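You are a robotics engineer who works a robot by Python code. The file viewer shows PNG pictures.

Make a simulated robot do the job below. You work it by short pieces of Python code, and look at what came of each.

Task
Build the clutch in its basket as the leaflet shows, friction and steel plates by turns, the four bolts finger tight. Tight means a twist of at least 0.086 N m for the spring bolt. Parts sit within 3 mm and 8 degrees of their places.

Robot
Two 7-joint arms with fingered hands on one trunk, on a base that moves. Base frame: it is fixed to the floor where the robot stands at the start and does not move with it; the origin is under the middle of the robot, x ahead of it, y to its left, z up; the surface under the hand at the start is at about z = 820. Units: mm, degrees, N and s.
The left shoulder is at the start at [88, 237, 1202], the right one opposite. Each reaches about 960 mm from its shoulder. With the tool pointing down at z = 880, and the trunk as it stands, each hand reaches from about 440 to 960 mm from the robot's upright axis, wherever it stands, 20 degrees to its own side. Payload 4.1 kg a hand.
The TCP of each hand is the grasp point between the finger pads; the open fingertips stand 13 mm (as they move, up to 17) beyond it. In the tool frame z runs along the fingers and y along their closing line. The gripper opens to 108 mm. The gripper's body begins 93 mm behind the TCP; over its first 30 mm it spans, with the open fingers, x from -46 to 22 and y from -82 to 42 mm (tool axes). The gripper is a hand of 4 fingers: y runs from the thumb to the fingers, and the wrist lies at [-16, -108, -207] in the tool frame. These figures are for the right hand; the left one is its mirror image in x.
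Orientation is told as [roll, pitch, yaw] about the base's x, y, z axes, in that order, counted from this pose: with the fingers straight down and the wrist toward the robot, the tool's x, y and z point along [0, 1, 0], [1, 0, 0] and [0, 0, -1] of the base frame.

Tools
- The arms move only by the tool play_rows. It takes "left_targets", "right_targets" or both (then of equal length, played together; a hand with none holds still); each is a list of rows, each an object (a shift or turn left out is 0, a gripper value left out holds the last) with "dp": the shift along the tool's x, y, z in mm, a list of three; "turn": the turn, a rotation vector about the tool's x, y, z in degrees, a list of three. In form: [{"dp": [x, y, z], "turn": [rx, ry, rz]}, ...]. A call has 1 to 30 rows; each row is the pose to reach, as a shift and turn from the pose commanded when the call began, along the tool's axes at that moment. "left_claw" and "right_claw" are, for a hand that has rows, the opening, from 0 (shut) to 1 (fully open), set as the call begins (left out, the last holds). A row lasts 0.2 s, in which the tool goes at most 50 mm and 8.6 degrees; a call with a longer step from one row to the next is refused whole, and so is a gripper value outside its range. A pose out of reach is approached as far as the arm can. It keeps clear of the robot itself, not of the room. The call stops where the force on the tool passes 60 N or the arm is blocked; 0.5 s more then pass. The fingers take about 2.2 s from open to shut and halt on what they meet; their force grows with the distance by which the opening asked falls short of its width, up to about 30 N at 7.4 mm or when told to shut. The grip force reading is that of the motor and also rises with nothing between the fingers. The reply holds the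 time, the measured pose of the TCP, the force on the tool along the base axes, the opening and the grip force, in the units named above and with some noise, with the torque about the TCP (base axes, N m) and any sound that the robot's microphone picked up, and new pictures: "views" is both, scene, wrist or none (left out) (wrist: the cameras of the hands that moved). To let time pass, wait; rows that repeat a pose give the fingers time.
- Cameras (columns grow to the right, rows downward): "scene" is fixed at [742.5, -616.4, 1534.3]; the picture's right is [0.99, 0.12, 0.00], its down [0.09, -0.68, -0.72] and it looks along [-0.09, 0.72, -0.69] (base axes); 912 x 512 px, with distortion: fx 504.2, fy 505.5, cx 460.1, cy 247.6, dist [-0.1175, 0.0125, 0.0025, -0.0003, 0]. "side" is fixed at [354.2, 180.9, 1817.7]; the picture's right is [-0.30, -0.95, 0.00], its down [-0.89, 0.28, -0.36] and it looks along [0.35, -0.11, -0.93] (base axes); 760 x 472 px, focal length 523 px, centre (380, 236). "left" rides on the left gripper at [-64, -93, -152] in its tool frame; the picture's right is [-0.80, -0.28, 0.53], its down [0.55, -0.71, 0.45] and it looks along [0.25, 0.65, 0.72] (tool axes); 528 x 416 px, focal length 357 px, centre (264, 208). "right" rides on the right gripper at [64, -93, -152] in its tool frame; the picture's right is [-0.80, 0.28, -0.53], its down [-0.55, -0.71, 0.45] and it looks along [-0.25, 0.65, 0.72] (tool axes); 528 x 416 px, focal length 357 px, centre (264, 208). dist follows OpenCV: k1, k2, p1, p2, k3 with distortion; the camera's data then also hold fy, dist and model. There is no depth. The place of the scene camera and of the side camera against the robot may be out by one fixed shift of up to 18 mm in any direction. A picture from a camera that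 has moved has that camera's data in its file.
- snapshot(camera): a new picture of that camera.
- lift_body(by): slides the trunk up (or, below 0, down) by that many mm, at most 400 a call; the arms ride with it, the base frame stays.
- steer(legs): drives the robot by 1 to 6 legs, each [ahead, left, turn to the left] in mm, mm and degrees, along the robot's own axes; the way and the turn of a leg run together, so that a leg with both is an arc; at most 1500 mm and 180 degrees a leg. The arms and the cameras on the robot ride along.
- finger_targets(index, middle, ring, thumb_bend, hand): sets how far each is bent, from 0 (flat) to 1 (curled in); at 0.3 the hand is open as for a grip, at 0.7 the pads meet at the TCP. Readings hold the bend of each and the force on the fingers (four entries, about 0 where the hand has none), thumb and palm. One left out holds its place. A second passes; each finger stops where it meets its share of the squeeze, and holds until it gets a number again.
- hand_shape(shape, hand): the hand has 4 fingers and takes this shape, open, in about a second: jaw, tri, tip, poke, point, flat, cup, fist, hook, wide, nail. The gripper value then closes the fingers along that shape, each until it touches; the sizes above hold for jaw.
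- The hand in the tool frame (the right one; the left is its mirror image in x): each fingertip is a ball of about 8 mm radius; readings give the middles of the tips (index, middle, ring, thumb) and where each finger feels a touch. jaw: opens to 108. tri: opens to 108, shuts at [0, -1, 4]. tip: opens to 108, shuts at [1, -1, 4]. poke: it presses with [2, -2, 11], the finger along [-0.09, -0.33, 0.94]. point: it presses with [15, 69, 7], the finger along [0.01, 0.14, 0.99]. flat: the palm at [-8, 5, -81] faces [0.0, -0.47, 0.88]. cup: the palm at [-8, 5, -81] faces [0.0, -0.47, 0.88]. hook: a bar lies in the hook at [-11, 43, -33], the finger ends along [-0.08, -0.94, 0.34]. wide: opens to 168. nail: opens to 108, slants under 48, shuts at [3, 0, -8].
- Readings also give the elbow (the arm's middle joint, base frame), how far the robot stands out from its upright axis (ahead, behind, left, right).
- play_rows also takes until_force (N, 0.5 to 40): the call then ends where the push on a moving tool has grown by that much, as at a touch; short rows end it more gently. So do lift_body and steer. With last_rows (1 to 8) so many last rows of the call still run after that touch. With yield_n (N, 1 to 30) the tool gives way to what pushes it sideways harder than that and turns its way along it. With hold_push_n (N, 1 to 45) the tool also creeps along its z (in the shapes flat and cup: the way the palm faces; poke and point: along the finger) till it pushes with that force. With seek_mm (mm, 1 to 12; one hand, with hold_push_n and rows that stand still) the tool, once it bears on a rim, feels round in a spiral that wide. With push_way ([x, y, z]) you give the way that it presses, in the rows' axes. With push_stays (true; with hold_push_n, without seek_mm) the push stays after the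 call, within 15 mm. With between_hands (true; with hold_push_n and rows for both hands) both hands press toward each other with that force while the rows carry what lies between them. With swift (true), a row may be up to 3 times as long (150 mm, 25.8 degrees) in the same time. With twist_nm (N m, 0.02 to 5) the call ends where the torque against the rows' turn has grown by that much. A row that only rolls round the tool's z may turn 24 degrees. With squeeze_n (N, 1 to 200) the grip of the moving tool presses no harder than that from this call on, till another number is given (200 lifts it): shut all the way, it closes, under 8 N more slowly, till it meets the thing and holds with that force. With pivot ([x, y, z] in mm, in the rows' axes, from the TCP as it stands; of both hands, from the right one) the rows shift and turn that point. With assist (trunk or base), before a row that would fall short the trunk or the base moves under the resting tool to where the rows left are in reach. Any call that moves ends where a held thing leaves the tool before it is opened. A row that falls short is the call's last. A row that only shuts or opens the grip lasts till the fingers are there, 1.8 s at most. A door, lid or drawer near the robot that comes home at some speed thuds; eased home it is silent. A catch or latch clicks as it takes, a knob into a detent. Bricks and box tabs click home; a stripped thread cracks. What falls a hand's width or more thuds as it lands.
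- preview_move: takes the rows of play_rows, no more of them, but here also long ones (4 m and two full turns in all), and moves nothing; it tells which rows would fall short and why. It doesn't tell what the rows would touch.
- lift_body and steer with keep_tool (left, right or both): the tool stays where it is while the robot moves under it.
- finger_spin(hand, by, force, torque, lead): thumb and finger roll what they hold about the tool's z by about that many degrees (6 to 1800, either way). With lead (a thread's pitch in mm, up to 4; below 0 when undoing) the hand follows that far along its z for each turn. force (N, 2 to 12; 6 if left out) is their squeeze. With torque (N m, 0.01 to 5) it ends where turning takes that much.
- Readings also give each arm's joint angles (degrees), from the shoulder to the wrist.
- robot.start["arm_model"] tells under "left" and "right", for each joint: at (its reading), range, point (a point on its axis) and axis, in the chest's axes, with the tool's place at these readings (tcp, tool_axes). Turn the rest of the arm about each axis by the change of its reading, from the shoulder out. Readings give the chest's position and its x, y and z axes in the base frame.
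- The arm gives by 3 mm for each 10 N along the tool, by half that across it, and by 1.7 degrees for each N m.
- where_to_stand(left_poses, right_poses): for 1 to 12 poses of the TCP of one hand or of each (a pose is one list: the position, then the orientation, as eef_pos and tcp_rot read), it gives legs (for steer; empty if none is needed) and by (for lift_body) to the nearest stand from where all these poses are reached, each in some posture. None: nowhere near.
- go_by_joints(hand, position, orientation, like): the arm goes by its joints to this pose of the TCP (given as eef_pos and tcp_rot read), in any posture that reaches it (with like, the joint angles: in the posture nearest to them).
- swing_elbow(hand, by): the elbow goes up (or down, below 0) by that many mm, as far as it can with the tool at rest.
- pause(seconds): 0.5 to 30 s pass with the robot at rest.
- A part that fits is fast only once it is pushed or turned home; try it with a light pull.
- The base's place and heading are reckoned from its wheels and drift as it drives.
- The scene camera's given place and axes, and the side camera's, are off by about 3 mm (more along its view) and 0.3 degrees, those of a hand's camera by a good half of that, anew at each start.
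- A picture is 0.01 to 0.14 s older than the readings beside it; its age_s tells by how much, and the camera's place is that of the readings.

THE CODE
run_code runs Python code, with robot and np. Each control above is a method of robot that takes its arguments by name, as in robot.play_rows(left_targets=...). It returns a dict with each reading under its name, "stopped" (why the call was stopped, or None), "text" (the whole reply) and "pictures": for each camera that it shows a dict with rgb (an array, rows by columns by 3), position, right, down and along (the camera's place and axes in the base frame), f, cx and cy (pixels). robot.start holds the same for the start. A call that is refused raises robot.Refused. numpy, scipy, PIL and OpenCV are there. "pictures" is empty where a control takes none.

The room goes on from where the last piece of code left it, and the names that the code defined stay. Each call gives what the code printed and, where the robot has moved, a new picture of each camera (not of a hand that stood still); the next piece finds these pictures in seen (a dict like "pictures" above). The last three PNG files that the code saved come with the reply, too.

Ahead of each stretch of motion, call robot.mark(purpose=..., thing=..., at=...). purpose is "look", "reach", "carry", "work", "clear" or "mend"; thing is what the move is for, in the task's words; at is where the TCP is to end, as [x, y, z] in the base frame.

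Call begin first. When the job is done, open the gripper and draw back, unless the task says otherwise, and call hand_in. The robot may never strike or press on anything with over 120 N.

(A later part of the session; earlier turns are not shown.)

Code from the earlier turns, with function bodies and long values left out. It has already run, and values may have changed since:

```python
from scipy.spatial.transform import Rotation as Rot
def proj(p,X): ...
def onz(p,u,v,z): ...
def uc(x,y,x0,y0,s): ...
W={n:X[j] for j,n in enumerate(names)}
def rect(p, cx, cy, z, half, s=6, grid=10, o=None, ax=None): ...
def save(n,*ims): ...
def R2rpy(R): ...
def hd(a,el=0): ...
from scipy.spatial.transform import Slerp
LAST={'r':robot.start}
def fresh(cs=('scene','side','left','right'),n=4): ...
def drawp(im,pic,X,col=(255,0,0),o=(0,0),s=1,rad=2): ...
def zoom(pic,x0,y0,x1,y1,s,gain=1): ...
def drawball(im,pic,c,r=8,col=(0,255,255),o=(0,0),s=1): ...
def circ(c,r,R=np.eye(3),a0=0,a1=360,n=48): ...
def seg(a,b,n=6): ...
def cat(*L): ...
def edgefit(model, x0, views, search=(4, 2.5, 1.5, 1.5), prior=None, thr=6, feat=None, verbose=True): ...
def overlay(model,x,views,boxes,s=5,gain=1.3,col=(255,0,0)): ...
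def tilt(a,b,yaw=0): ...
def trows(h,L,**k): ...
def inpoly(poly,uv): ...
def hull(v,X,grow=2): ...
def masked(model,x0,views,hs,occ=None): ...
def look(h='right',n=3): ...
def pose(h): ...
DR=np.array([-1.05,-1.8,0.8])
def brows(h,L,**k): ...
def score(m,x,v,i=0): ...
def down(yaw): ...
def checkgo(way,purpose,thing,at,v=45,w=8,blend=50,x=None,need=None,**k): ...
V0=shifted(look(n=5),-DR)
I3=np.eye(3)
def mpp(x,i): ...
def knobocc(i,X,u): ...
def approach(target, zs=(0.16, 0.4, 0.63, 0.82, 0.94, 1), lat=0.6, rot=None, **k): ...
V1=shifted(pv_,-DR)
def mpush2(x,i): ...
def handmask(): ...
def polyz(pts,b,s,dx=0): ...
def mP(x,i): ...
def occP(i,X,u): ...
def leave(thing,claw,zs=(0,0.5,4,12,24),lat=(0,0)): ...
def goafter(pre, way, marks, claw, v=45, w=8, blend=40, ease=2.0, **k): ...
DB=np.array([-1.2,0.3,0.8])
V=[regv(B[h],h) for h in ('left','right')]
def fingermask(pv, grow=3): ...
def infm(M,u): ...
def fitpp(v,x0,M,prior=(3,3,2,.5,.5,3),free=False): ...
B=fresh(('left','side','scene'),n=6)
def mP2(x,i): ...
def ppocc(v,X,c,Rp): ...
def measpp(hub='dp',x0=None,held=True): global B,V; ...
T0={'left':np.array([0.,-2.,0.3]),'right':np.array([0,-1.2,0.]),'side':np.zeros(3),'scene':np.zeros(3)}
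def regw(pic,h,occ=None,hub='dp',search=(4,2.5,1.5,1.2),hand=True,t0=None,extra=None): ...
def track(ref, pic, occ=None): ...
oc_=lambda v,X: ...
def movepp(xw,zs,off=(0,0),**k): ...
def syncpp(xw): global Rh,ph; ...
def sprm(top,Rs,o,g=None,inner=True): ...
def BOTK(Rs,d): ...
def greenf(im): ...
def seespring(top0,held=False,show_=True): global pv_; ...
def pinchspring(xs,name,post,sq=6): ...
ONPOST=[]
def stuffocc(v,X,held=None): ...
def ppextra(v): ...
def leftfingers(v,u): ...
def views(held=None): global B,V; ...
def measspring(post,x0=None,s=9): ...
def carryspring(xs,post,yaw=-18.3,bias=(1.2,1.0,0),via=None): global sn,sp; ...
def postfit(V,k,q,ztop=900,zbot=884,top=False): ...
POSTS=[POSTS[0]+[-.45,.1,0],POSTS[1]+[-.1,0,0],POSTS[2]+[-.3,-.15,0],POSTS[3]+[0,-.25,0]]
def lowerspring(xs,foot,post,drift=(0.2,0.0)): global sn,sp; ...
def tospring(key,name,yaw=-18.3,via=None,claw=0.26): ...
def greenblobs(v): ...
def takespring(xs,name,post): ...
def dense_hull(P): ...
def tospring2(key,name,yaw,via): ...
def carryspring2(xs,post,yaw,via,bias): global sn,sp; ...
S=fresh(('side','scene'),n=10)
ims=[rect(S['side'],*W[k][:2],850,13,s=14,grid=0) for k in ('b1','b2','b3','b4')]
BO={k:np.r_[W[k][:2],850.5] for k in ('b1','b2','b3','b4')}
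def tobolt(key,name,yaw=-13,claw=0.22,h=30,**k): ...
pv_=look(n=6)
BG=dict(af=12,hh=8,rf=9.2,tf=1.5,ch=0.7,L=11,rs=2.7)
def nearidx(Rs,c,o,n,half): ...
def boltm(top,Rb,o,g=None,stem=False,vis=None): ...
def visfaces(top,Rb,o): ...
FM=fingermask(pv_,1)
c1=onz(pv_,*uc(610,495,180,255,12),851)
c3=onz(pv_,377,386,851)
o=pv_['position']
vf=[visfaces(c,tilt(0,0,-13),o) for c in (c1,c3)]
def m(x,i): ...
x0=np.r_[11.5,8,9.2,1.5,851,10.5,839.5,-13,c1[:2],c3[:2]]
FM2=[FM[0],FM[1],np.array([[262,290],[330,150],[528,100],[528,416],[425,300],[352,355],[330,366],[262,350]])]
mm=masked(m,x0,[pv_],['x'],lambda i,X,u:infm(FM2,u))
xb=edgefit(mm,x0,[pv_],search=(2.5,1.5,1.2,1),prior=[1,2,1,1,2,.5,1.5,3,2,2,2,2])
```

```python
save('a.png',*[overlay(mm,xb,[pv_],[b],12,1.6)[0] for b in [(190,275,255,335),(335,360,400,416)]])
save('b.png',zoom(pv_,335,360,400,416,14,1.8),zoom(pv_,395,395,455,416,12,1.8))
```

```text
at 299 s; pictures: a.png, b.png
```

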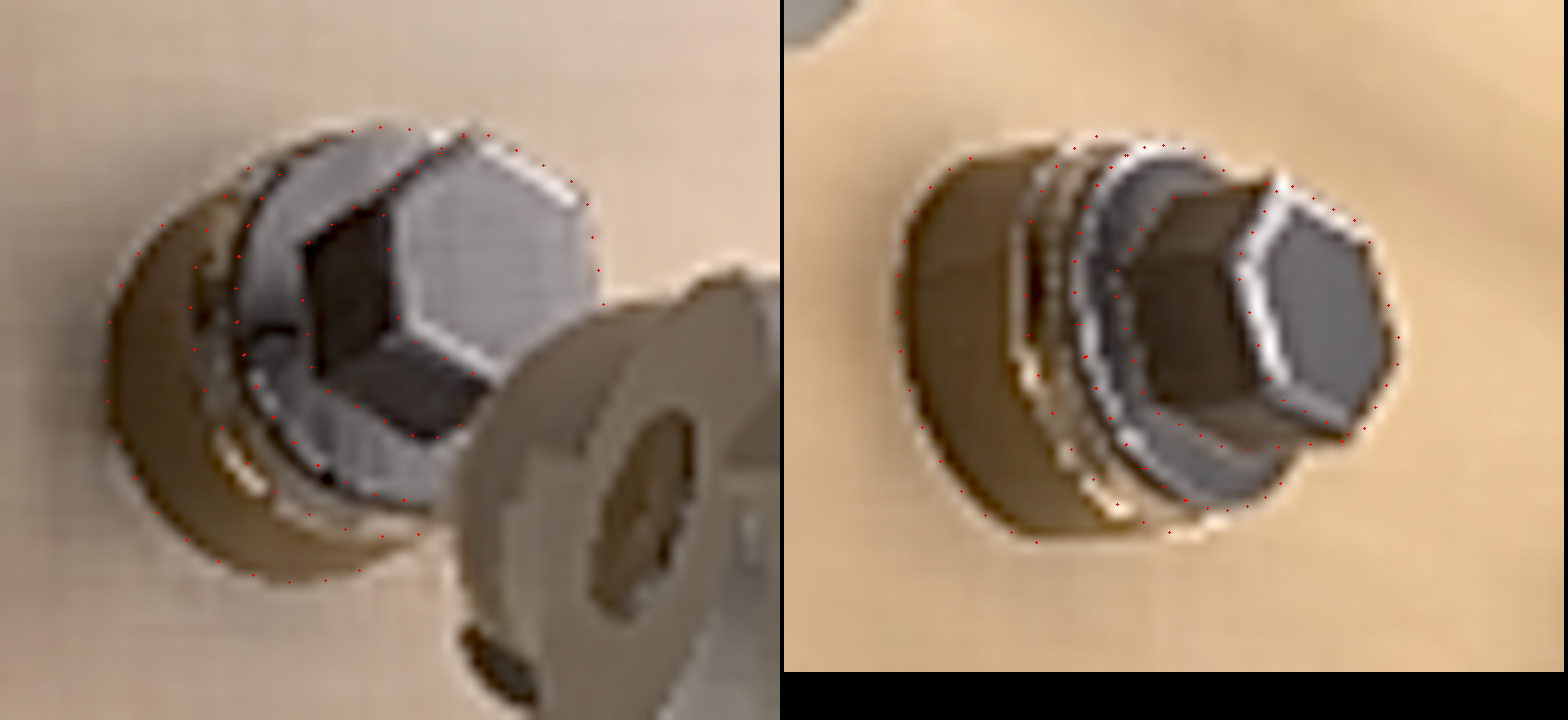

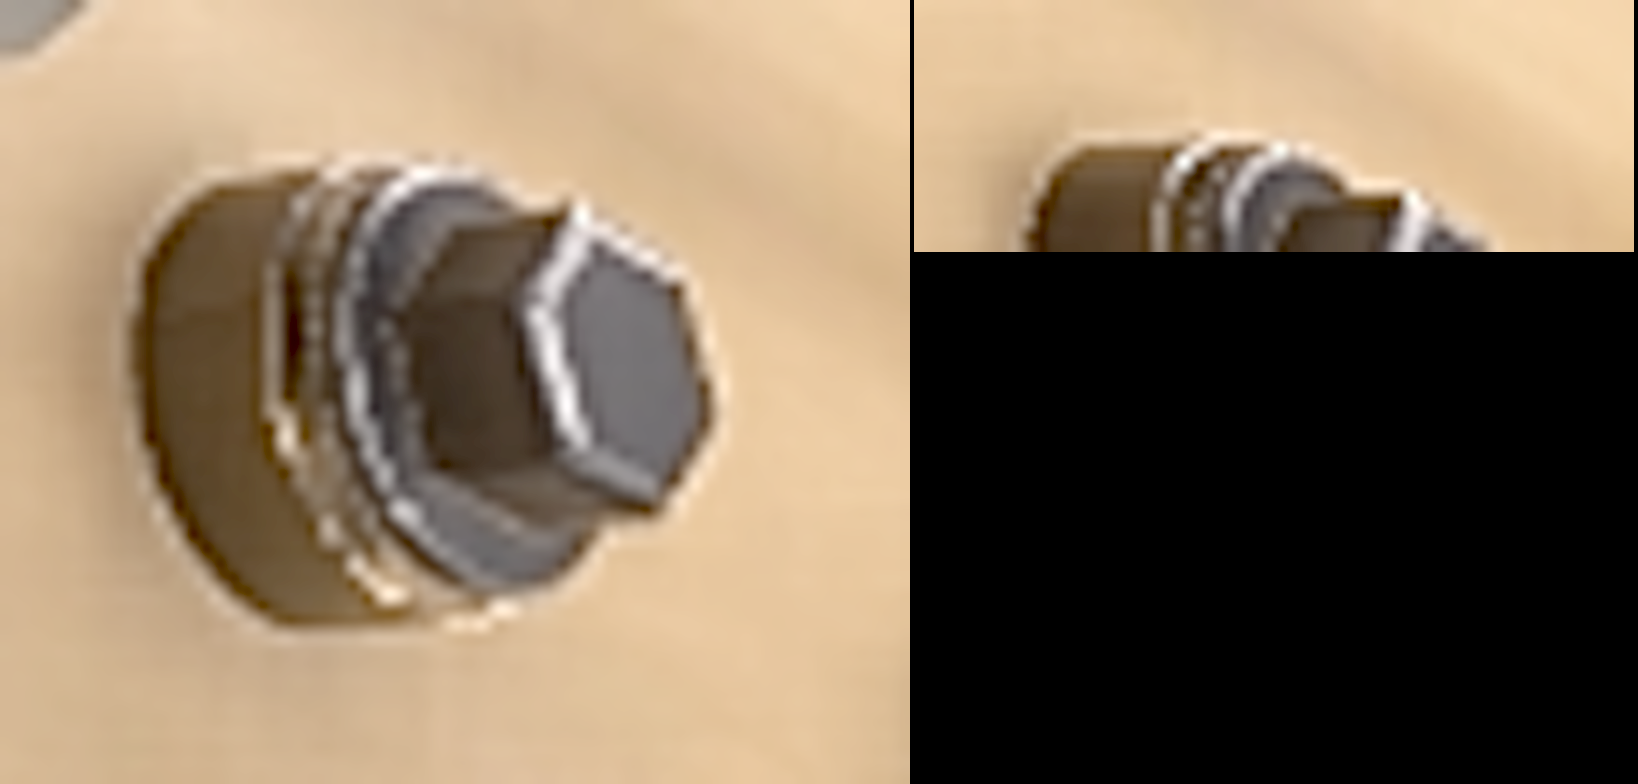

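```python
BG=dict(af=11.25,hh=9.7,rf=9.25,tf=0.8,ch=0.7,L=11.5,rs=2.7)
BGRIP=np.array([0.6,-0.9,0.5])
def seebolt(x0,held=False,find=False,pr=None):
    global pv_
    pv_=look(n=4); p,R=pose('right'); FM=fingermask(pv_,1); o=pv_['position']; x0=np.array(x0,float); vf=visfaces(x0[:3],tilt(*x0[3:]),o)
    def m(x,i):
        L=[boltm(x[:3],tilt(*x[3:]),o,vis=vf)]
        if not held:
            k=nearidx(I3,x0[:3],o,32,7); X,T=circ([x[0],x[1],x[2]-23.0],10.3,n=32); L.append((X[k],T[k]))
        return cat(*L)
    starts=[x0+[a,b,0,0,0,0] for a in (-2.5,0,2.5) for b in (-2.5,0,2.5)] if find else [x0]; best=None
    for s0 in starts:
        mm=masked(m,s0,[pv_],['x'],lambda i,X,u:infm(FM,u))
        x=edgefit(mm,s0,[pv_],search=(3,2,1.2),prior=pr or ((2,2,.7,4,4,4) if held else (2,2,.5,.5,.5,3)),verbose=False); s=score(mm,x,pv_)
        if best is None or s>best[0]: best=(s,x,mm)
    s,x,mm=best; print('bolt',x.round(2),'score',round(s,1),'top in tool',(R.T@(x[:3]-p)).round(2))
    u=proj(pv_,np.array([x[:3]-[0,0,8]]))[0].round().astype(int); save('a.png',*overlay(mm,x,[pv_],[(u[0]-38,u[1]-38,u[0]+38,u[1]+38)],10,1.6))
    return x
xb1=seebolt(np.r_[xb[8:10],852.9,0,0,-12]); p,R=pose('right')
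BO['b3']=np.r_[xb[10:12],852.9]-DB
r=approach(xb1[:3]-R@BGRIP,zs=(.2,.48,.72,.9,1),rot=down(xb1[5])); xb1=seebolt(xb1)
```

```text
bolt [528.22   5.67 854.88   0.37   0.61 -10.95] score 34.6 top in tool [ 1.07 -2.14 26.77]
t 300.3 stop None | right [527.3, 5.1, 856.1] [-0.3, 0.3, -11.1] F [0.1, 0.2, -0.2] M [0.0, 0.0, 0.01] w 19.8 gf 0.0 [0.0, 0.0, 0.0, 0.1, 0.0, 0.0]
    ["right joints allow a turn about the tool's z of: [260.0, -180.0]"]
bolt [526.62   4.84 855.19   0.62   0.17  -9.21] score 29.1 top in tool [ 0.16 -0.59  1.41]
at 300 s; pictures: scene, right, side, a.png
```

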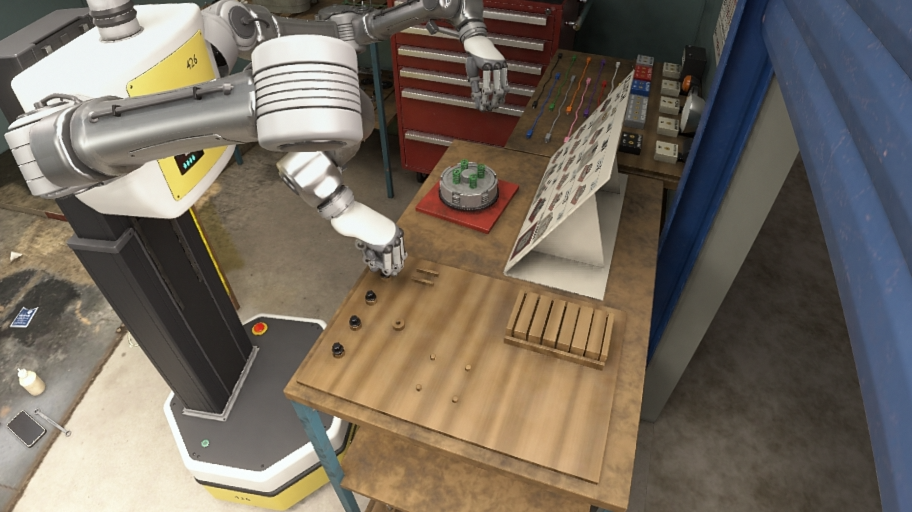

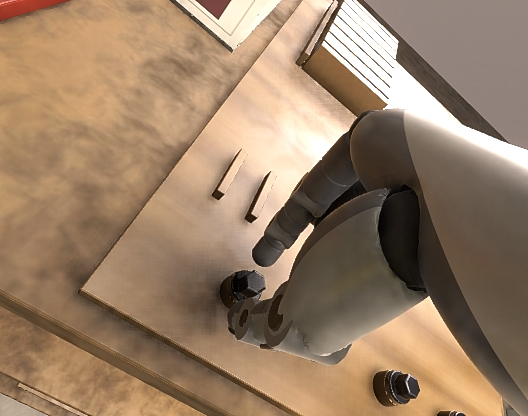

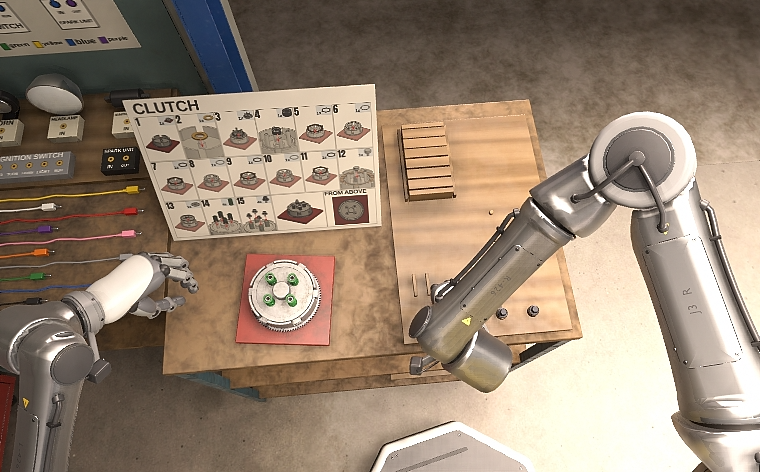

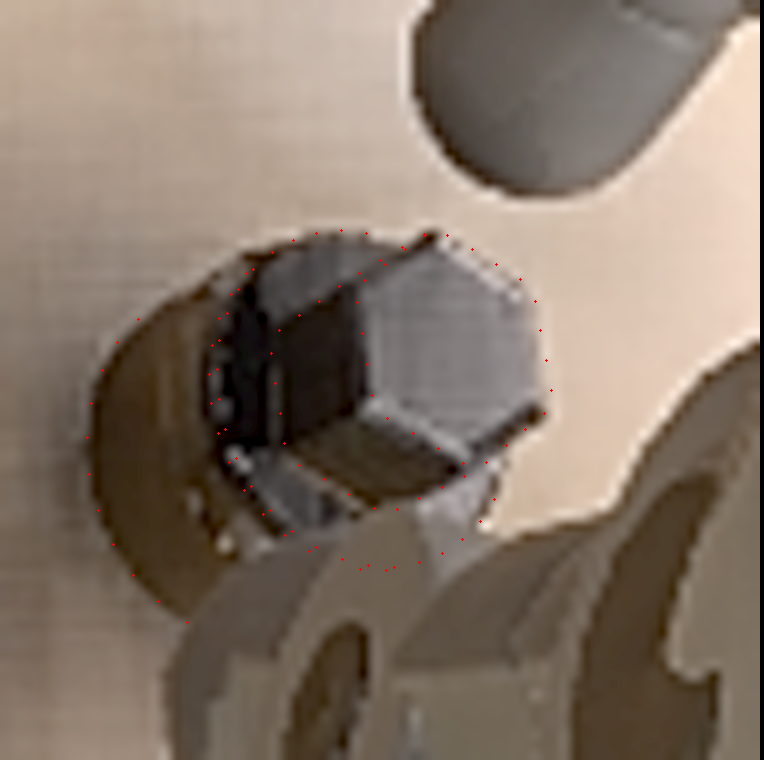

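```python
def seebolt(x0,held=False,find=False):
    global pv_
    pv_=look(n=4); p,R=pose('right'); FM=fingermask(pv_,1); o=pv_['position']; x0=np.array(x0,float); vf=visfaces(x0[:3],tilt(*x0[3:]),o)
    full=(lambda y:np.r_[y[0],y[1],x0[2],y[3],y[4],y[2]]) if held else (lambda y:np.r_[y[0],y[1],x0[2],0,0,y[2]])
    def m(y,i):
        x=full(y); L=[boltm(x[:3],tilt(*x[3:]),o,vis=vf)]
        if not held:
            k=nearidx(I3,x0[:3],o,32,7); X,T=circ([x[0],x[1],x[2]-22.8],10.4,n=32); L.append((X[k],T[k]))
        return cat(*L)
    y0=np.r_[x0[0],x0[1],x0[5],x0[3:5] if held else []]; best=None
    for a,b in ([(a,b) for a in (-2.5,0,2.5) for b in (-2.5,0,2.5)] if find else [(0,0),(1,0),(-1,0),(0,1),(0,-1)]):
        s0=y0.copy(); s0[:2]+=[a,b]; mm=masked(m,s0,[pv_],['x'],lambda i,X,u:infm(FM,u))
        y=edgefit(mm,s0,[pv_],search=(3,2,1.2),prior=(2,2,3,4,4)[:len(y0)],verbose=False); s=score(mm,y,pv_)
        if best is None or s>best[0]: best=(s,y,mm)
    s,y,mm=best; x=full(y); print('bolt',x.round(2),'score',round(s,1),'top in tool',(R.T@(x[:3]-p)).round(2))
    u=proj(pv_,np.array([x[:3]-[0,0,8]]))[0].round().astype(int); save('a.png',*overlay(mm,y,[pv_],[(u[0]-38,u[1]-38,u[0]+38,u[1]+38)],10,1.6))
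    return x
BG=dict(af=11.3,hh=9.6,rf=9.45,tf=0.6,ch=0.7,L=11.5,rs=2.7)
xb1=seebolt([528.2,4.2,852.8,0,0,-11])
S=fresh(('scene',),n=8); p,R=pose('right'); v=S['scene']; u=proj(v,np.array([W['b1']]))[0].round().astype(int); b=(u[0]-25,u[1]-25,u[0]+25,u[1]+20); im=zoom(v,*b,16,1.3)
for t in np.array(LAST['r']['right_fingertips'])[[0,3]]: drawball(im,v,p-DB+R@t,7,o=b[:2],s=16)
drawp(im,v,circ(xb1[:3]-DB,6,n=12)[0],(255,0,0),b[:2],16,2); drawp(im,v,circ(xb1[:3]-DB-[0,0,22.8],10.4,n=16)[0],(255,0,0),b[:2],16,2); save('b.png',im)
```

```text
bolt [527.73   3.75 852.8    0.     0.    -8.04] score 32.0 top in tool [-0.69  0.72  3.81]
at 300 s; pictures: a.png, b.png
```

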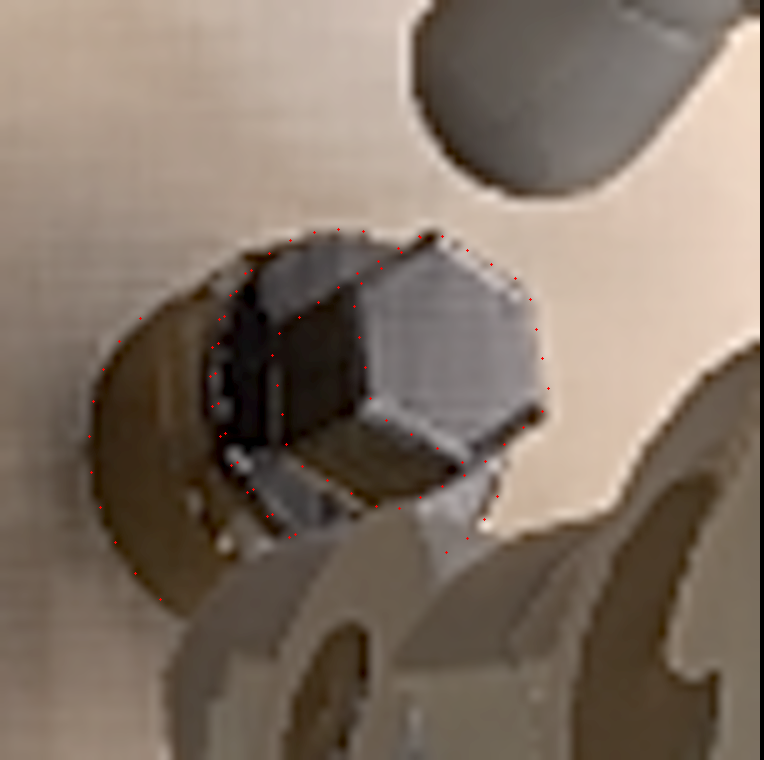

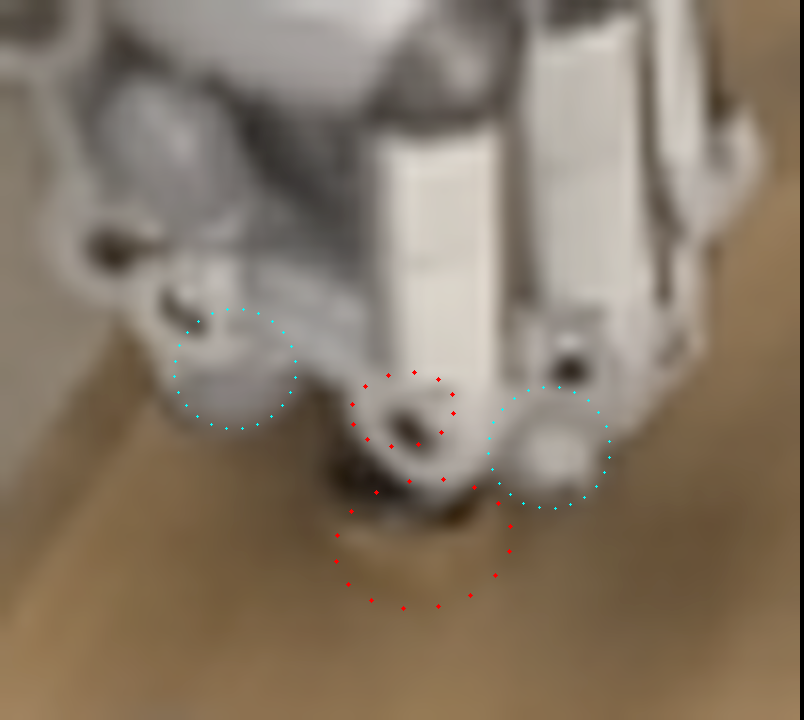

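```python
def pinchbolt(xb1,name,post,sq=7):
    p,R=pose('right'); d=np.clip(R.T@(xb1[:3]-p)-BGRIP+[0,0,0.2],-3.5,3.5); print('d',d.round(2))
    r=trows('right',[d,d,d],claw=0.02,squeeze_n=sq); print(r['right_fingertips']); p,R=pose('right'); tz=(R.T@(xb1[:3]-p))[2]; print('top z in tool',tz)
    assert 6<r['right_grip_width']<15
    robot.mark(purpose='carry',thing=name,at=(post+DR+[0,0,18]).round(1).tolist())
    r=brows('right',[[0,0,z_] for z_ in (2.5,7,14,24,34)]); p,R=pose('right'); print(r['right_fingertips'])
    return seebolt(np.r_[p+R@[BGRIP[0],BGRIP[1],tz],0,0,xb1[5]],held=True)
xb1=pinchbolt(xb1,'bolt 1',POSTS[0])
```

```text
d [-1.29  1.62  3.5 ]
t 302.0 stop None | right [527.9, 4.0, 853.2] [-0.3, 0.3, -11.1] F [0.6, 0.6, 0.0] M [-0.01, -0.02, 0.01] w 7.5 gf 6.9 [6.7, 0.0, 0.0, 0.0, 6.3, 0.0]
    ["right joints allow a turn about the tool's z of: [260.0, -180.0]"]
[[1.5, 10.2, 5.2], [-9.0, -3.1, -60.9], [-27.1, -5.7, -69.0], [0.4, -12.0, 2.3]]
top z in tool -0.08491602701917156
t 303.4 stop None | right [528.6, 3.9, 887.0] [-0.2, 0.2, -11.1] F [-0.3, -0.4, -0.1] M [-0.01, -0.01, -0.01] w 7.5 gf 6.6 [6.4, 0.1, 0.0, 0.0, 6.4, 0.1]
    ["right joints allow a turn about the tool's z of: [280.0, -180.0]"]
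[[1.5, 10.2, 5.2], [-9.0, -2.0, -63.5], [-27.3, -5.1, -70.1], [0.4, -12.0, 2.3]]
bolt [528.84   5.87 886.99   6.49   6.11 -18.33] score 35.1 top in tool [ 1.77 -0.03 -0.09]
at 303 s; pictures: scene, right, side, a.png
```

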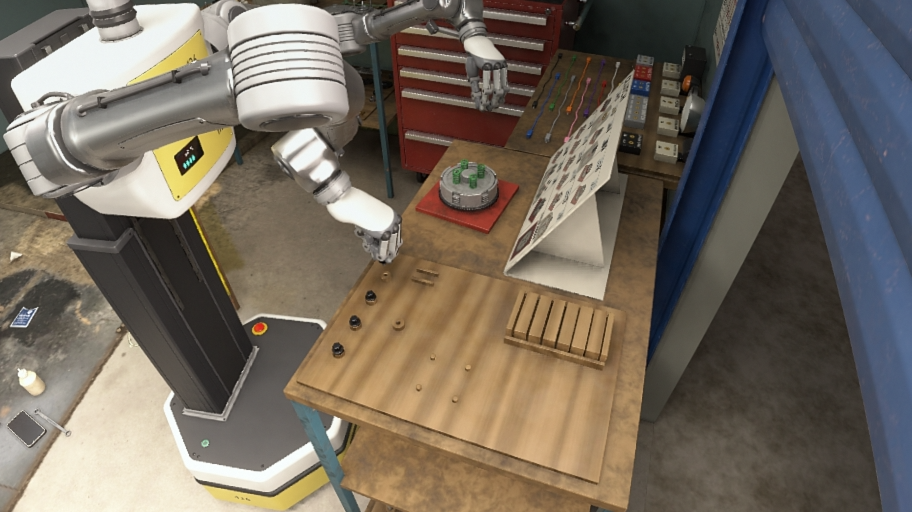

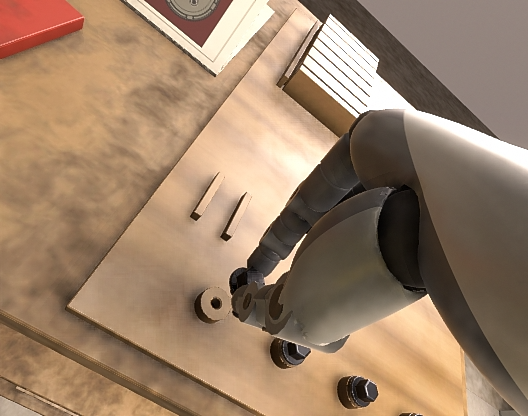

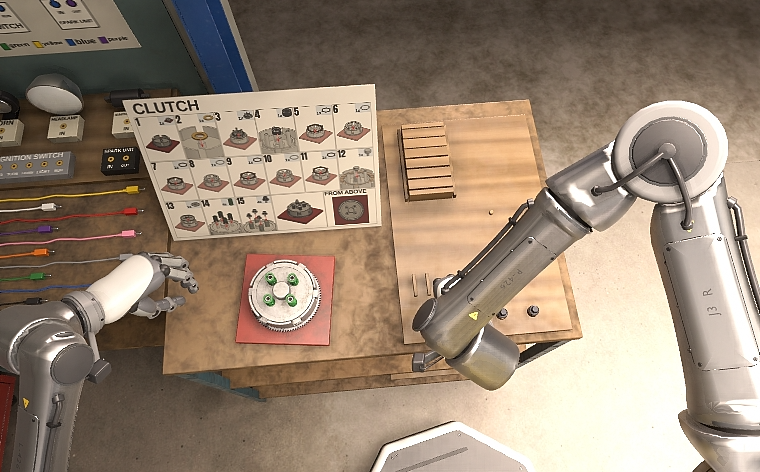

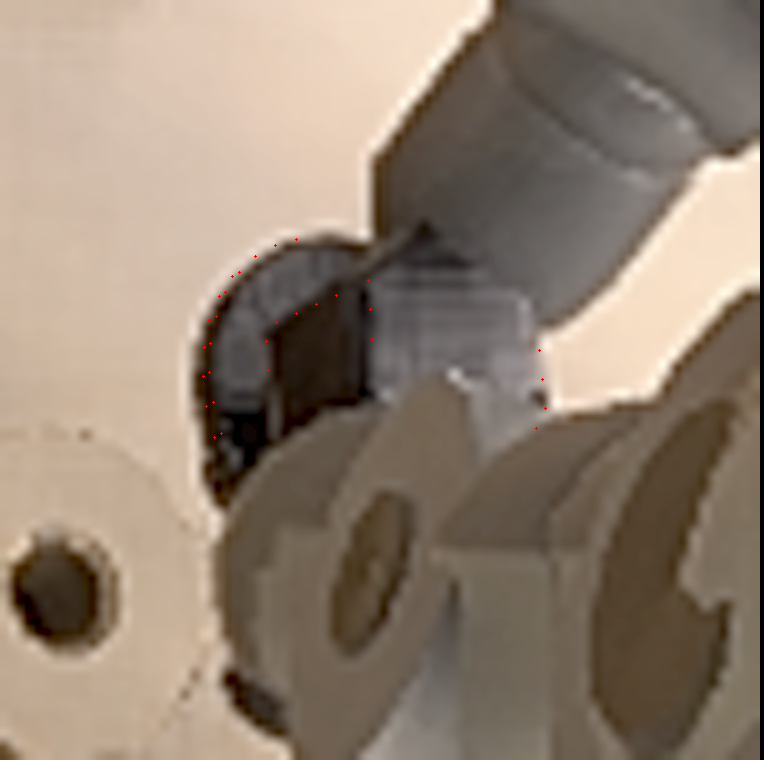

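```python
VL0=regw(fresh(('left',),n=6)['left'],'left',lambda v,X:stuffocc(v,X),hub='',extra=ppextra,hand=False); print(VL0['regx'])
def carrybolt(post,yaw=8,bias=(1.0,1.0,0.5),gap=6,Rc=None):
    p,R=pose('right'); Rg=down(yaw) if Rc is None else Rc; hov=post*[1,1,0]+DR+bias+[0,0,905.6+gap+22.8]-Rg@BGRIP; d=(hov-p)*[1,1,0]; d/=np.linalg.norm(d); sl=Slerp([0,1],Rot.from_matrix([R,Rg]))
    way=[(np.r_[(p+d*45)[:2],hov[2]+14],sl(.15).as_matrix()),(hov-d*6+[0,0,19],Rg),(hov,Rg)]
    return checkgo(way,None,'',hov,v=45,blend=[40,14],hold=1)
r=carrybolt(POSTS[0])
p,R=pose('right'); top=p-DR+T0['right']+R@BGRIP
V=views(np.vstack([circ(top,7)[0],circ(top-[0,0,10],9.5)[0],circ(top-[0,0,23],3)[0]]))
ims=[]
for v in V:
    u=proj(v,np.array([top-[0,0,16]]))[0].round().astype(int); b=(u[0]-30,u[1]-34,u[0]+30,u[1]+34); print(b); ims.append(zoom(v,*b,13,1.6))
save('a.png',*ims)
S=fresh(('scene',),n=10); v=S['scene']; u=proj(v,np.array([top-[0,0,16]]))[0].round().astype(int); save('b.png',zoom(v,u[0]-22,u[1]-22,u[0]+22,u[1]+22,18,1.3))
```

```text
[-0.52566322 -2.44642816  0.39757542]
9 {'hand-leaflet': 145, 'hand-rack': 1031, 'hand-table': 32, 'hand-lefthand': 105, 'hand-posts': 22}
every row is in reach
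t 305.9 stop None | right [665.3, 242.6, 936.5] [0.3, 0.0, 7.9] F [-0.3, -0.6, 0.4] M [-0.01, -0.04, -0.02] w 7.5 gf 6.5 [6.2, 0.0, 0.0, 0.0, 6.2, 0.1]
    ["right joints allow a turn about the tool's z of: [90.0, -50.0]"]
[[1.5, 10.2, 5.2], [-9.0, -2.0, -63.5], [-27.2, -3.4, -70.8], [0.4, -12.0, 2.3]] [109.7, 13.5, -100.0, 80.1, -107.1, 60.0, -88.3] [527.2, -79.1, 1310.6]
reg [[-0.4, -2.7, 0.3], [-1.2, -1.5, 0.0]] [253, 250]
(np.int64(361), np.int64(127), np.int64(421), np.int64(195))
(np.int64(211), np.int64(257), np.int64(271), np.int64(325))
at 306 s; pictures: scene, right, side, a.png, b.png
```

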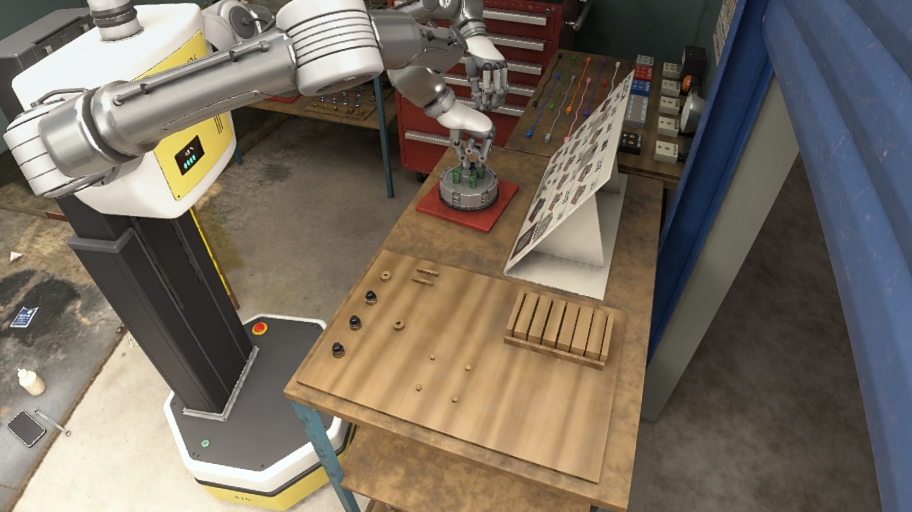

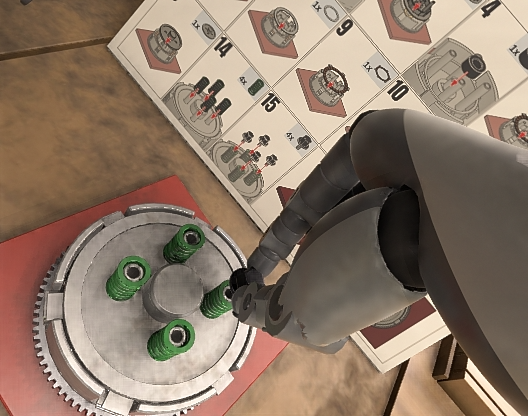

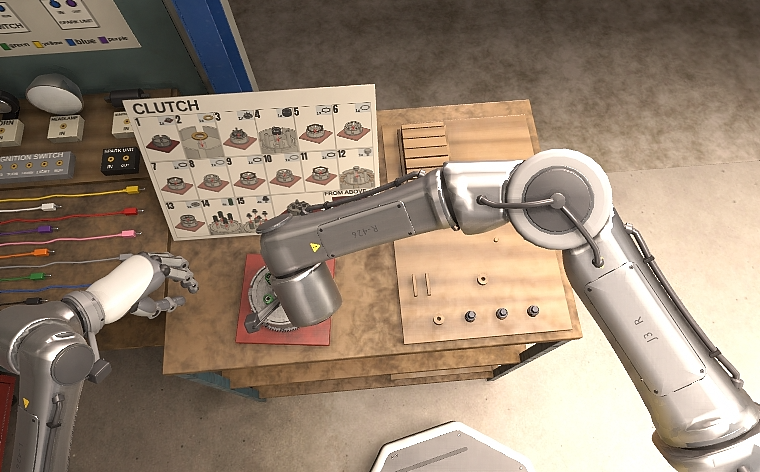

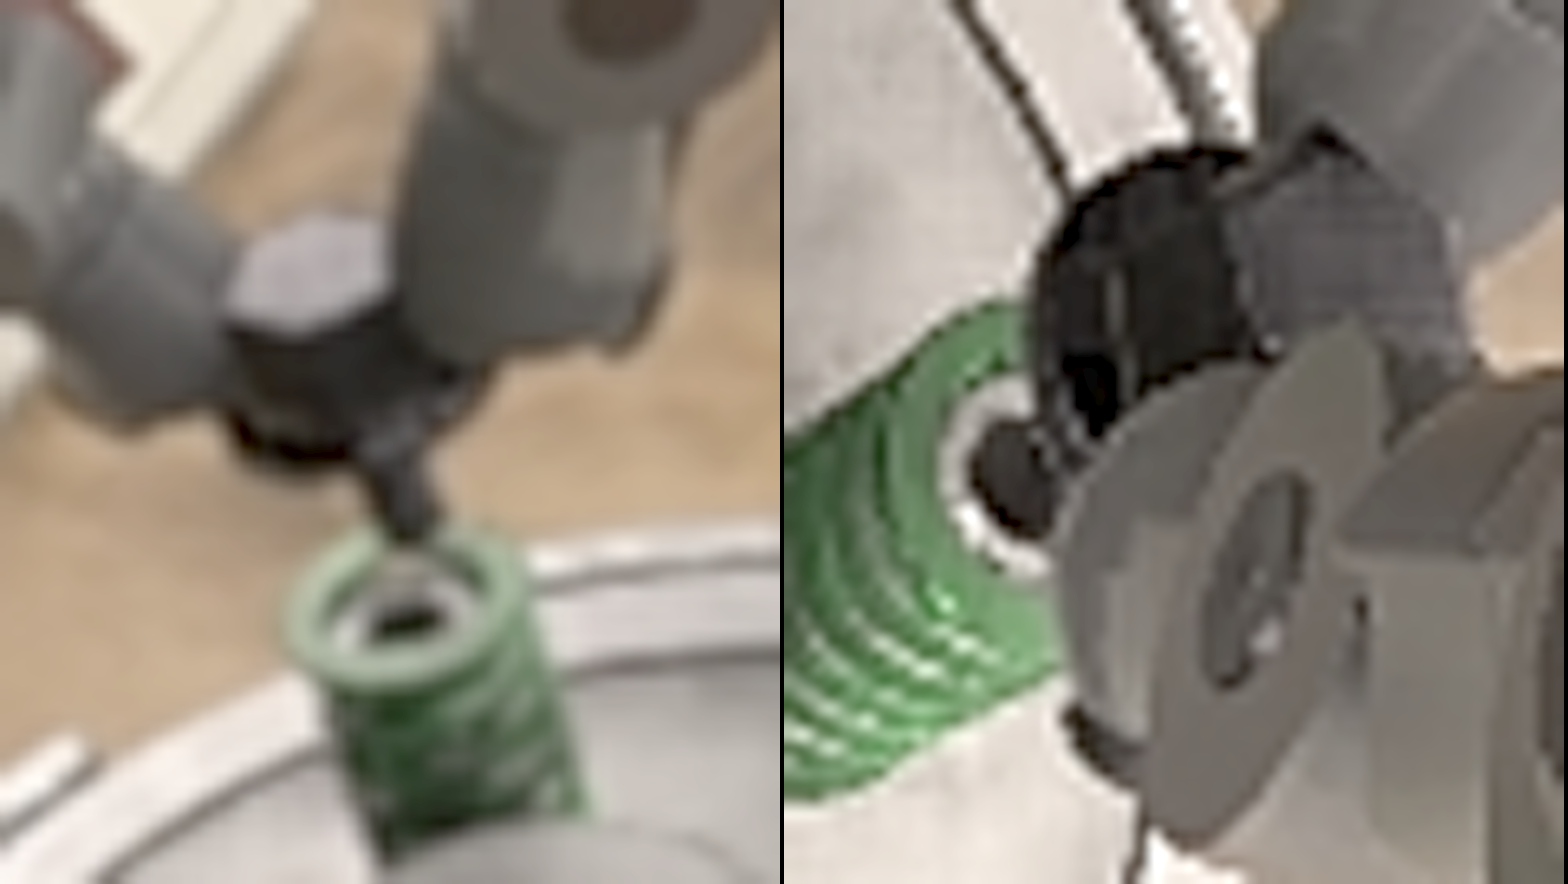

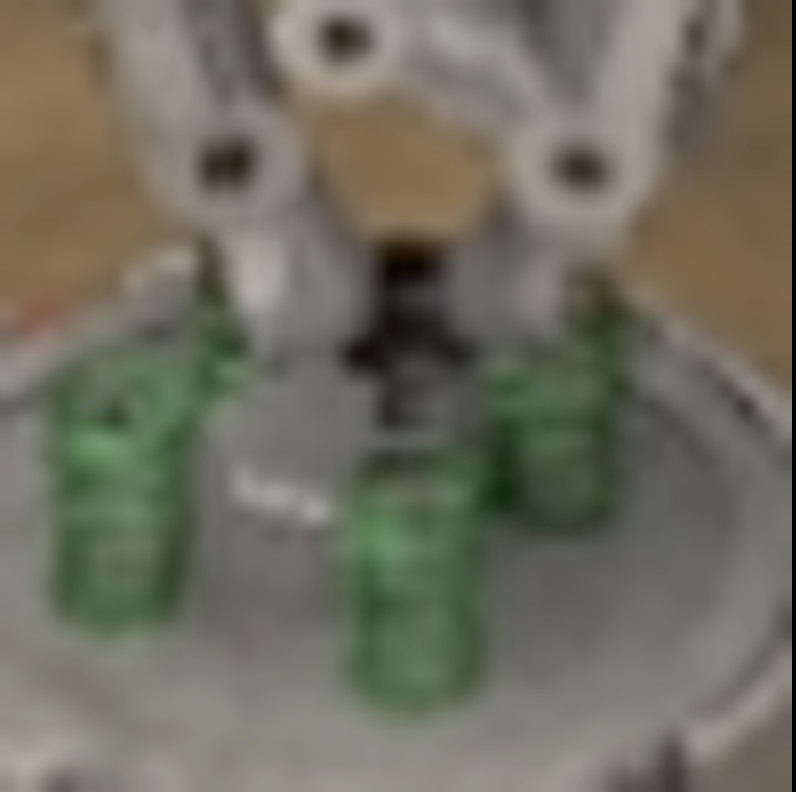

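```python
BG=dict(af=11.3,hh=9.6,rf=9.45,tf=1.8,ch=0.7,L=11.5,rs=2.45)
def boltm2(top,Rb,o,g,vf,stem,ref):
    top=np.array(top,float); up=Rb[:,2]; rc=g['af']/2/np.cos(np.pi/6); L=[]; o=np.array(o); C=[Rb@hd(30+60*k)*rc for k in range(6)]; t0,R0=ref
    for k in range(6):
        a,b=C[k],C[(k+1)%6]; L.append(seg(top+a-up*g['ch'],top+b-up*g['ch'],4))
        if vf[k] and not stem: L.append(seg(top+a-up*g['hh'],top+b-up*g['hh'],3))
    cf=top-up*g['hh']; kn=nearidx(R0,t0,o,36,8); X,T=circ(cf-up*g['tf'],g['rf'],Rb,n=36); L.append((X[kn],T[kn]))
    ks=nearidx(R0,t0,o,36,14); ks=np.r_[ks[:6],ks[-6:]]; X,T=circ(cf,g['rf'],Rb,n=36); L.append((X[ks],T[ks]))
    if stem:
        tip=cf-up*(g['tf']+g['L']); d=o-tip; d-=up*(d@up); d/=np.linalg.norm(d); s_=np.cross(up,d)*g['rs']
        L+=[seg(tip+s_+up*5,tip+s_+up*.5,5),seg(tip-s_+up*5,tip-s_+up*.5,5)]; k=nearidx(R0,t0,o,16,3); X,T=circ(tip,g['rs']-.3,Rb,n=16); L.append((X[k],T[k]))
    return cat(*L)
def holefit(V,post,occ):
    out=[]
    for i,v in enumerate(V):
        m=lambda x,j:cat(circ([x[0],x[1],902.9],2.75,n=20),circ([x[0],x[1],902.9],4.5,n=20))
        def oc(j,X,u): return occ(i,X,u)|~inpoly(hull(v,circ(post*[1,1,0]+[0,0,905.6],5.3)[0],0),u)
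        try: out.append(edgefit(masked(m,post[:2],[v],['x'],oc),post[:2],[v],search=(2,1.2),prior=(.8,.8),verbose=False)-post[:2])
        except Exception as e: out.append(np.zeros(2))
    return np.array(out)
def measbolt(post,x0=None,dims=False,s=13,newviews=True):
    global V,xB
    p,R=pose('right'); yw=R2rpy(R)[2]
    if x0 is None: x0=np.r_[p-DR+T0['right']+R@BGRIP,0,0,yw]; fromtool=True
    else: fromtool=False
    x0=np.array(x0,float); top=x0[:3]
    if newviews: V=views(np.vstack([circ(top,7)[0],circ(top-[0,0,10],9.5)[0],circ(top-[0,0,23],3)[0]]))
    if fromtool: x0[:3]=p-DR+V[1]['regx']+R@BGRIP
    FM=fingermask(B['right'],0); ref=(x0[:3].copy(),tilt(*x0[3:6])); vf=[visfaces(*ref,v['position']) for v in V]
    if dims: x0=np.r_[x0[:6],BG['L'],BG['tf'],BG['rf']]
    def m(x,i):
        g=dict(BG); 
        if dims: g.update(L=x[6],tf=x[7],rf=x[8])
        return boltm2(x[:3],tilt(*x[3:6]),V[i]['position'],g,vf[i],i==0,ref)
    def oc(i,X,u):
        if i==1: return infm(FM[1:],u)|(infm(FM[:1],u)&(X[:,2]<x0[2]-3))
        th=p-DR+V[1]['regx']+R@np.array(LAST['r']['right_fingertips'][3]); ix=p-DR+V[1]['regx']+R@np.array(LAST['r']['right_fingertips'][0])
        b=inpoly(hull(V[0],np.vstack([circ(th+R@[0,-1,5],7.5,R)[0],circ(th+R@[0,-5,-12],9,R)[0]]),0),u)
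        b|=inpoly(hull(V[0],np.vstack([circ(ix+R@[0,1,4],5,R)[0],circ(ix+R@[0,3,-2],6,R)[0]]),0),u)&(X[:,2]<x0[2]-3)
        b|=(X[:,2]<904)
        return b
    best=None
    for d in ([0,0,0],[1,0,0],[-1,0,0],[0,1,0],[0,-1,0],[0,0,1.5],[0,0,-1.5]):
        s0=x0.copy(); s0[:3]+=d; mm=masked(m,x0,V,['x','x'],oc)
        x=edgefit(mm,s0,V,search=(2.5,1.5,1.2),prior=(2,2,1.5,4,4,4,1,.5,.2)[:len(x0)],verbose=False); sc_=score(mm,x,V[0],0)+score(mm,x,V[1],1)
        if best is None or sc_>best[0]: best=(sc_,x,mm)
    sc_,x,mm=best; g=dict(BG)
    if dims: g.update(L=x[6],tf=x[7],rf=x[8])
    tip=x[:3]-tilt(*x[3:6])[:,2]*(g['hh']+g['tf']+g['L']); print('x',x.round(2),'score',round(sc_,1)); print('top',(x[:3]-post*[1,1,0]).round(2),'tip',(tip-post*[1,1,0]).round(2),'top in tool',(R.T@(x[:3]-(p-DR+V[1]['regx']))).round(2))
    if tip[2]>906:
        bh=np.vstack([circ(x[:3]-[0,0,10.5],9.6)[0],circ(tip,2.5)[0]]); print('hole',holefit(V,post,lambda i,X,u:inpoly(hull(V[i],bh,0),u) if i==0 else inpoly(hull(V[i],bh[:48],1),u)|infm(FM,u)).round(2).tolist())
    ims=[]
    for i,v in enumerate(V):
        u=proj(v,np.array([x[:3]-[0,0,15]]))[0].round().astype(int); b=(u[0]-30,u[1]-34,u[0]+30,u[1]+34); im=zoom(v,*b,s,1.6)
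        drawp(im,v,mm(x,i)[0],(255,0,0),b[:2],s,2); drawp(im,v,cat(circ(post,4.5,n=12),circ(post,2.75,n=10))[0],(255,255,0),b[:2],s,2); ims.append(im)
    save('a.png',*ims); xB=x; return x,tip
xB,tip=measbolt(POSTS[0],dims=True,newviews=False)
```

```text
x [665.2  244.11 935.21   3.79   2.62   8.27  11.26   0.95   9.51] score 68.7
top [ -2.46  -0.19 935.21] tip [ -3.46   1.25 913.47] top in tool [ 1.39 -0.3   0.54]
hole [[-0.28, -0.33], [-0.28, -0.25]]
at 306 s; pictures: a.png
```

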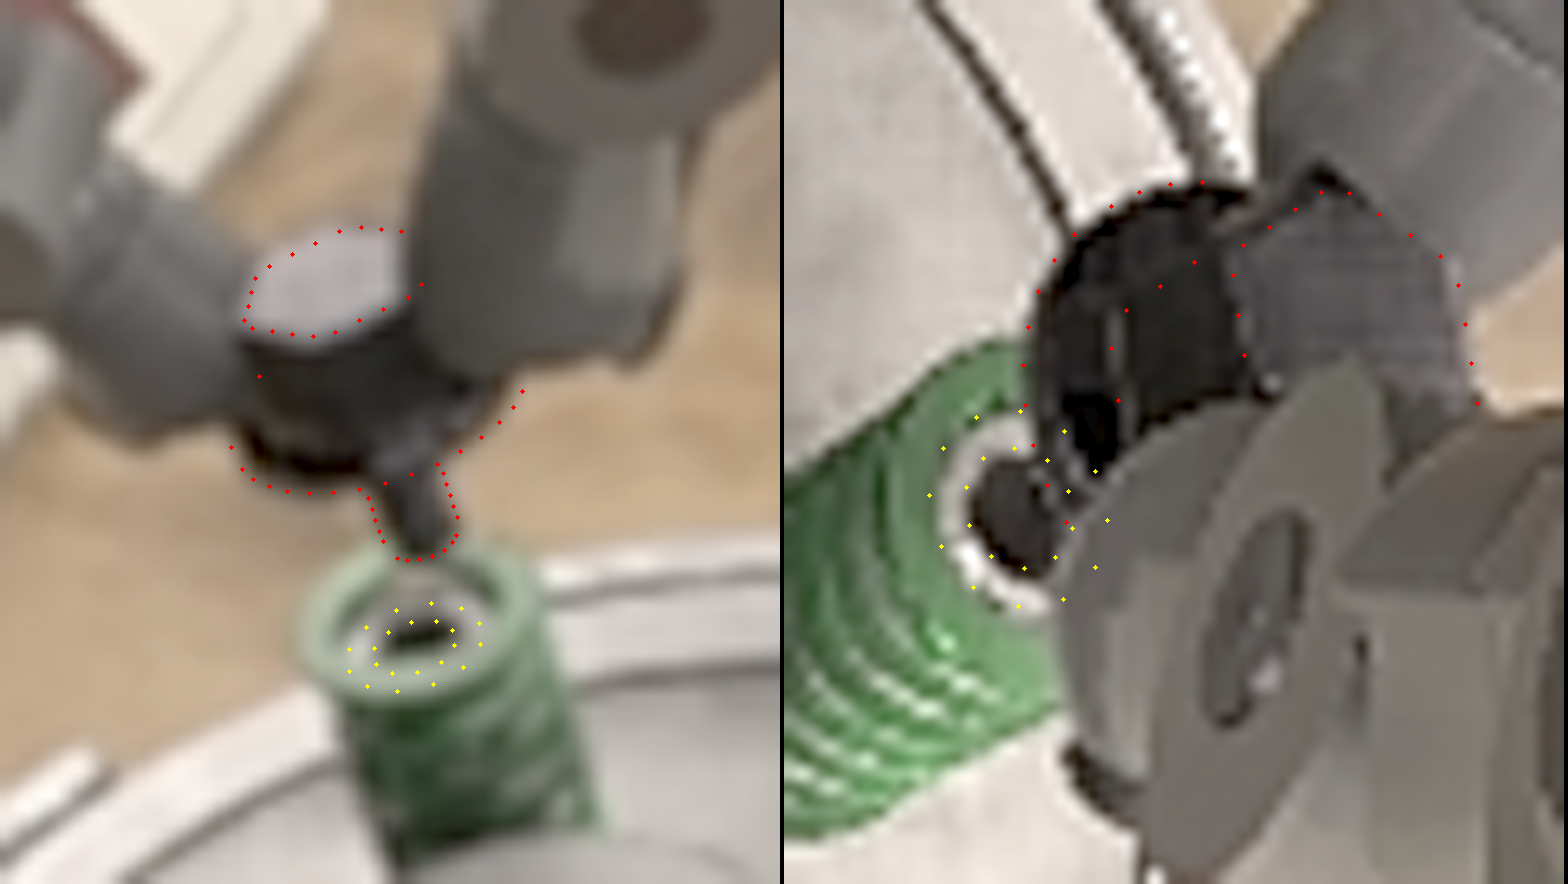

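```python
BG=dict(af=11.3,hh=9.8,rf=9.4,tf=1.0,ch=0.7,L=12.1,rs=2.45)
POSTS[0]=POSTS[0]+[-.25,-.25,0]
xB,tip=measbolt(POSTS[0],newviews=False)
vs=regw(S['scene'],'scene',lambda v,X:stuffocc(v,X),hub='',extra=ppextra); print(vs['regx'])
u=proj(vs,np.array([tip]))[0].round().astype(int); b=(u[0]-14,u[1]-16,u[0]+14,u[1]+16); im=zoom(vs,*b,28,1.5); Rb=tilt(*xB[3:6])
drawp(im,vs,cat(circ(xB[:3],6,Rb,n=12),circ(xB[:3]-Rb[:,2]*10.3,9.4,Rb,n=20),circ(tip,2.4,Rb,n=8))[0],(255,0,0),b[:2],28,3); drawp(im,vs,cat(circ(POSTS[0]+[0,0,2.7],8.1,n=20),circ(POSTS[0]-[0,0,25.5],8.1,n=20))[0],(255,255,0),b[:2],28,3); save('b.png',im)
```

```text
x [665.02 244.55 935.76   1.45   1.64   8.02] score 66.3
top [ -2.39   0.5  935.76] tip [ -3.05   1.08 912.87] top in tool [ 1.85 -0.41  0.  ]
hole [[-0.02, -0.11], [-0.02, -0.01]]
[-0.06806716  3.21280359 -1.72415609]
at 306 s; pictures: a.png, b.png
```

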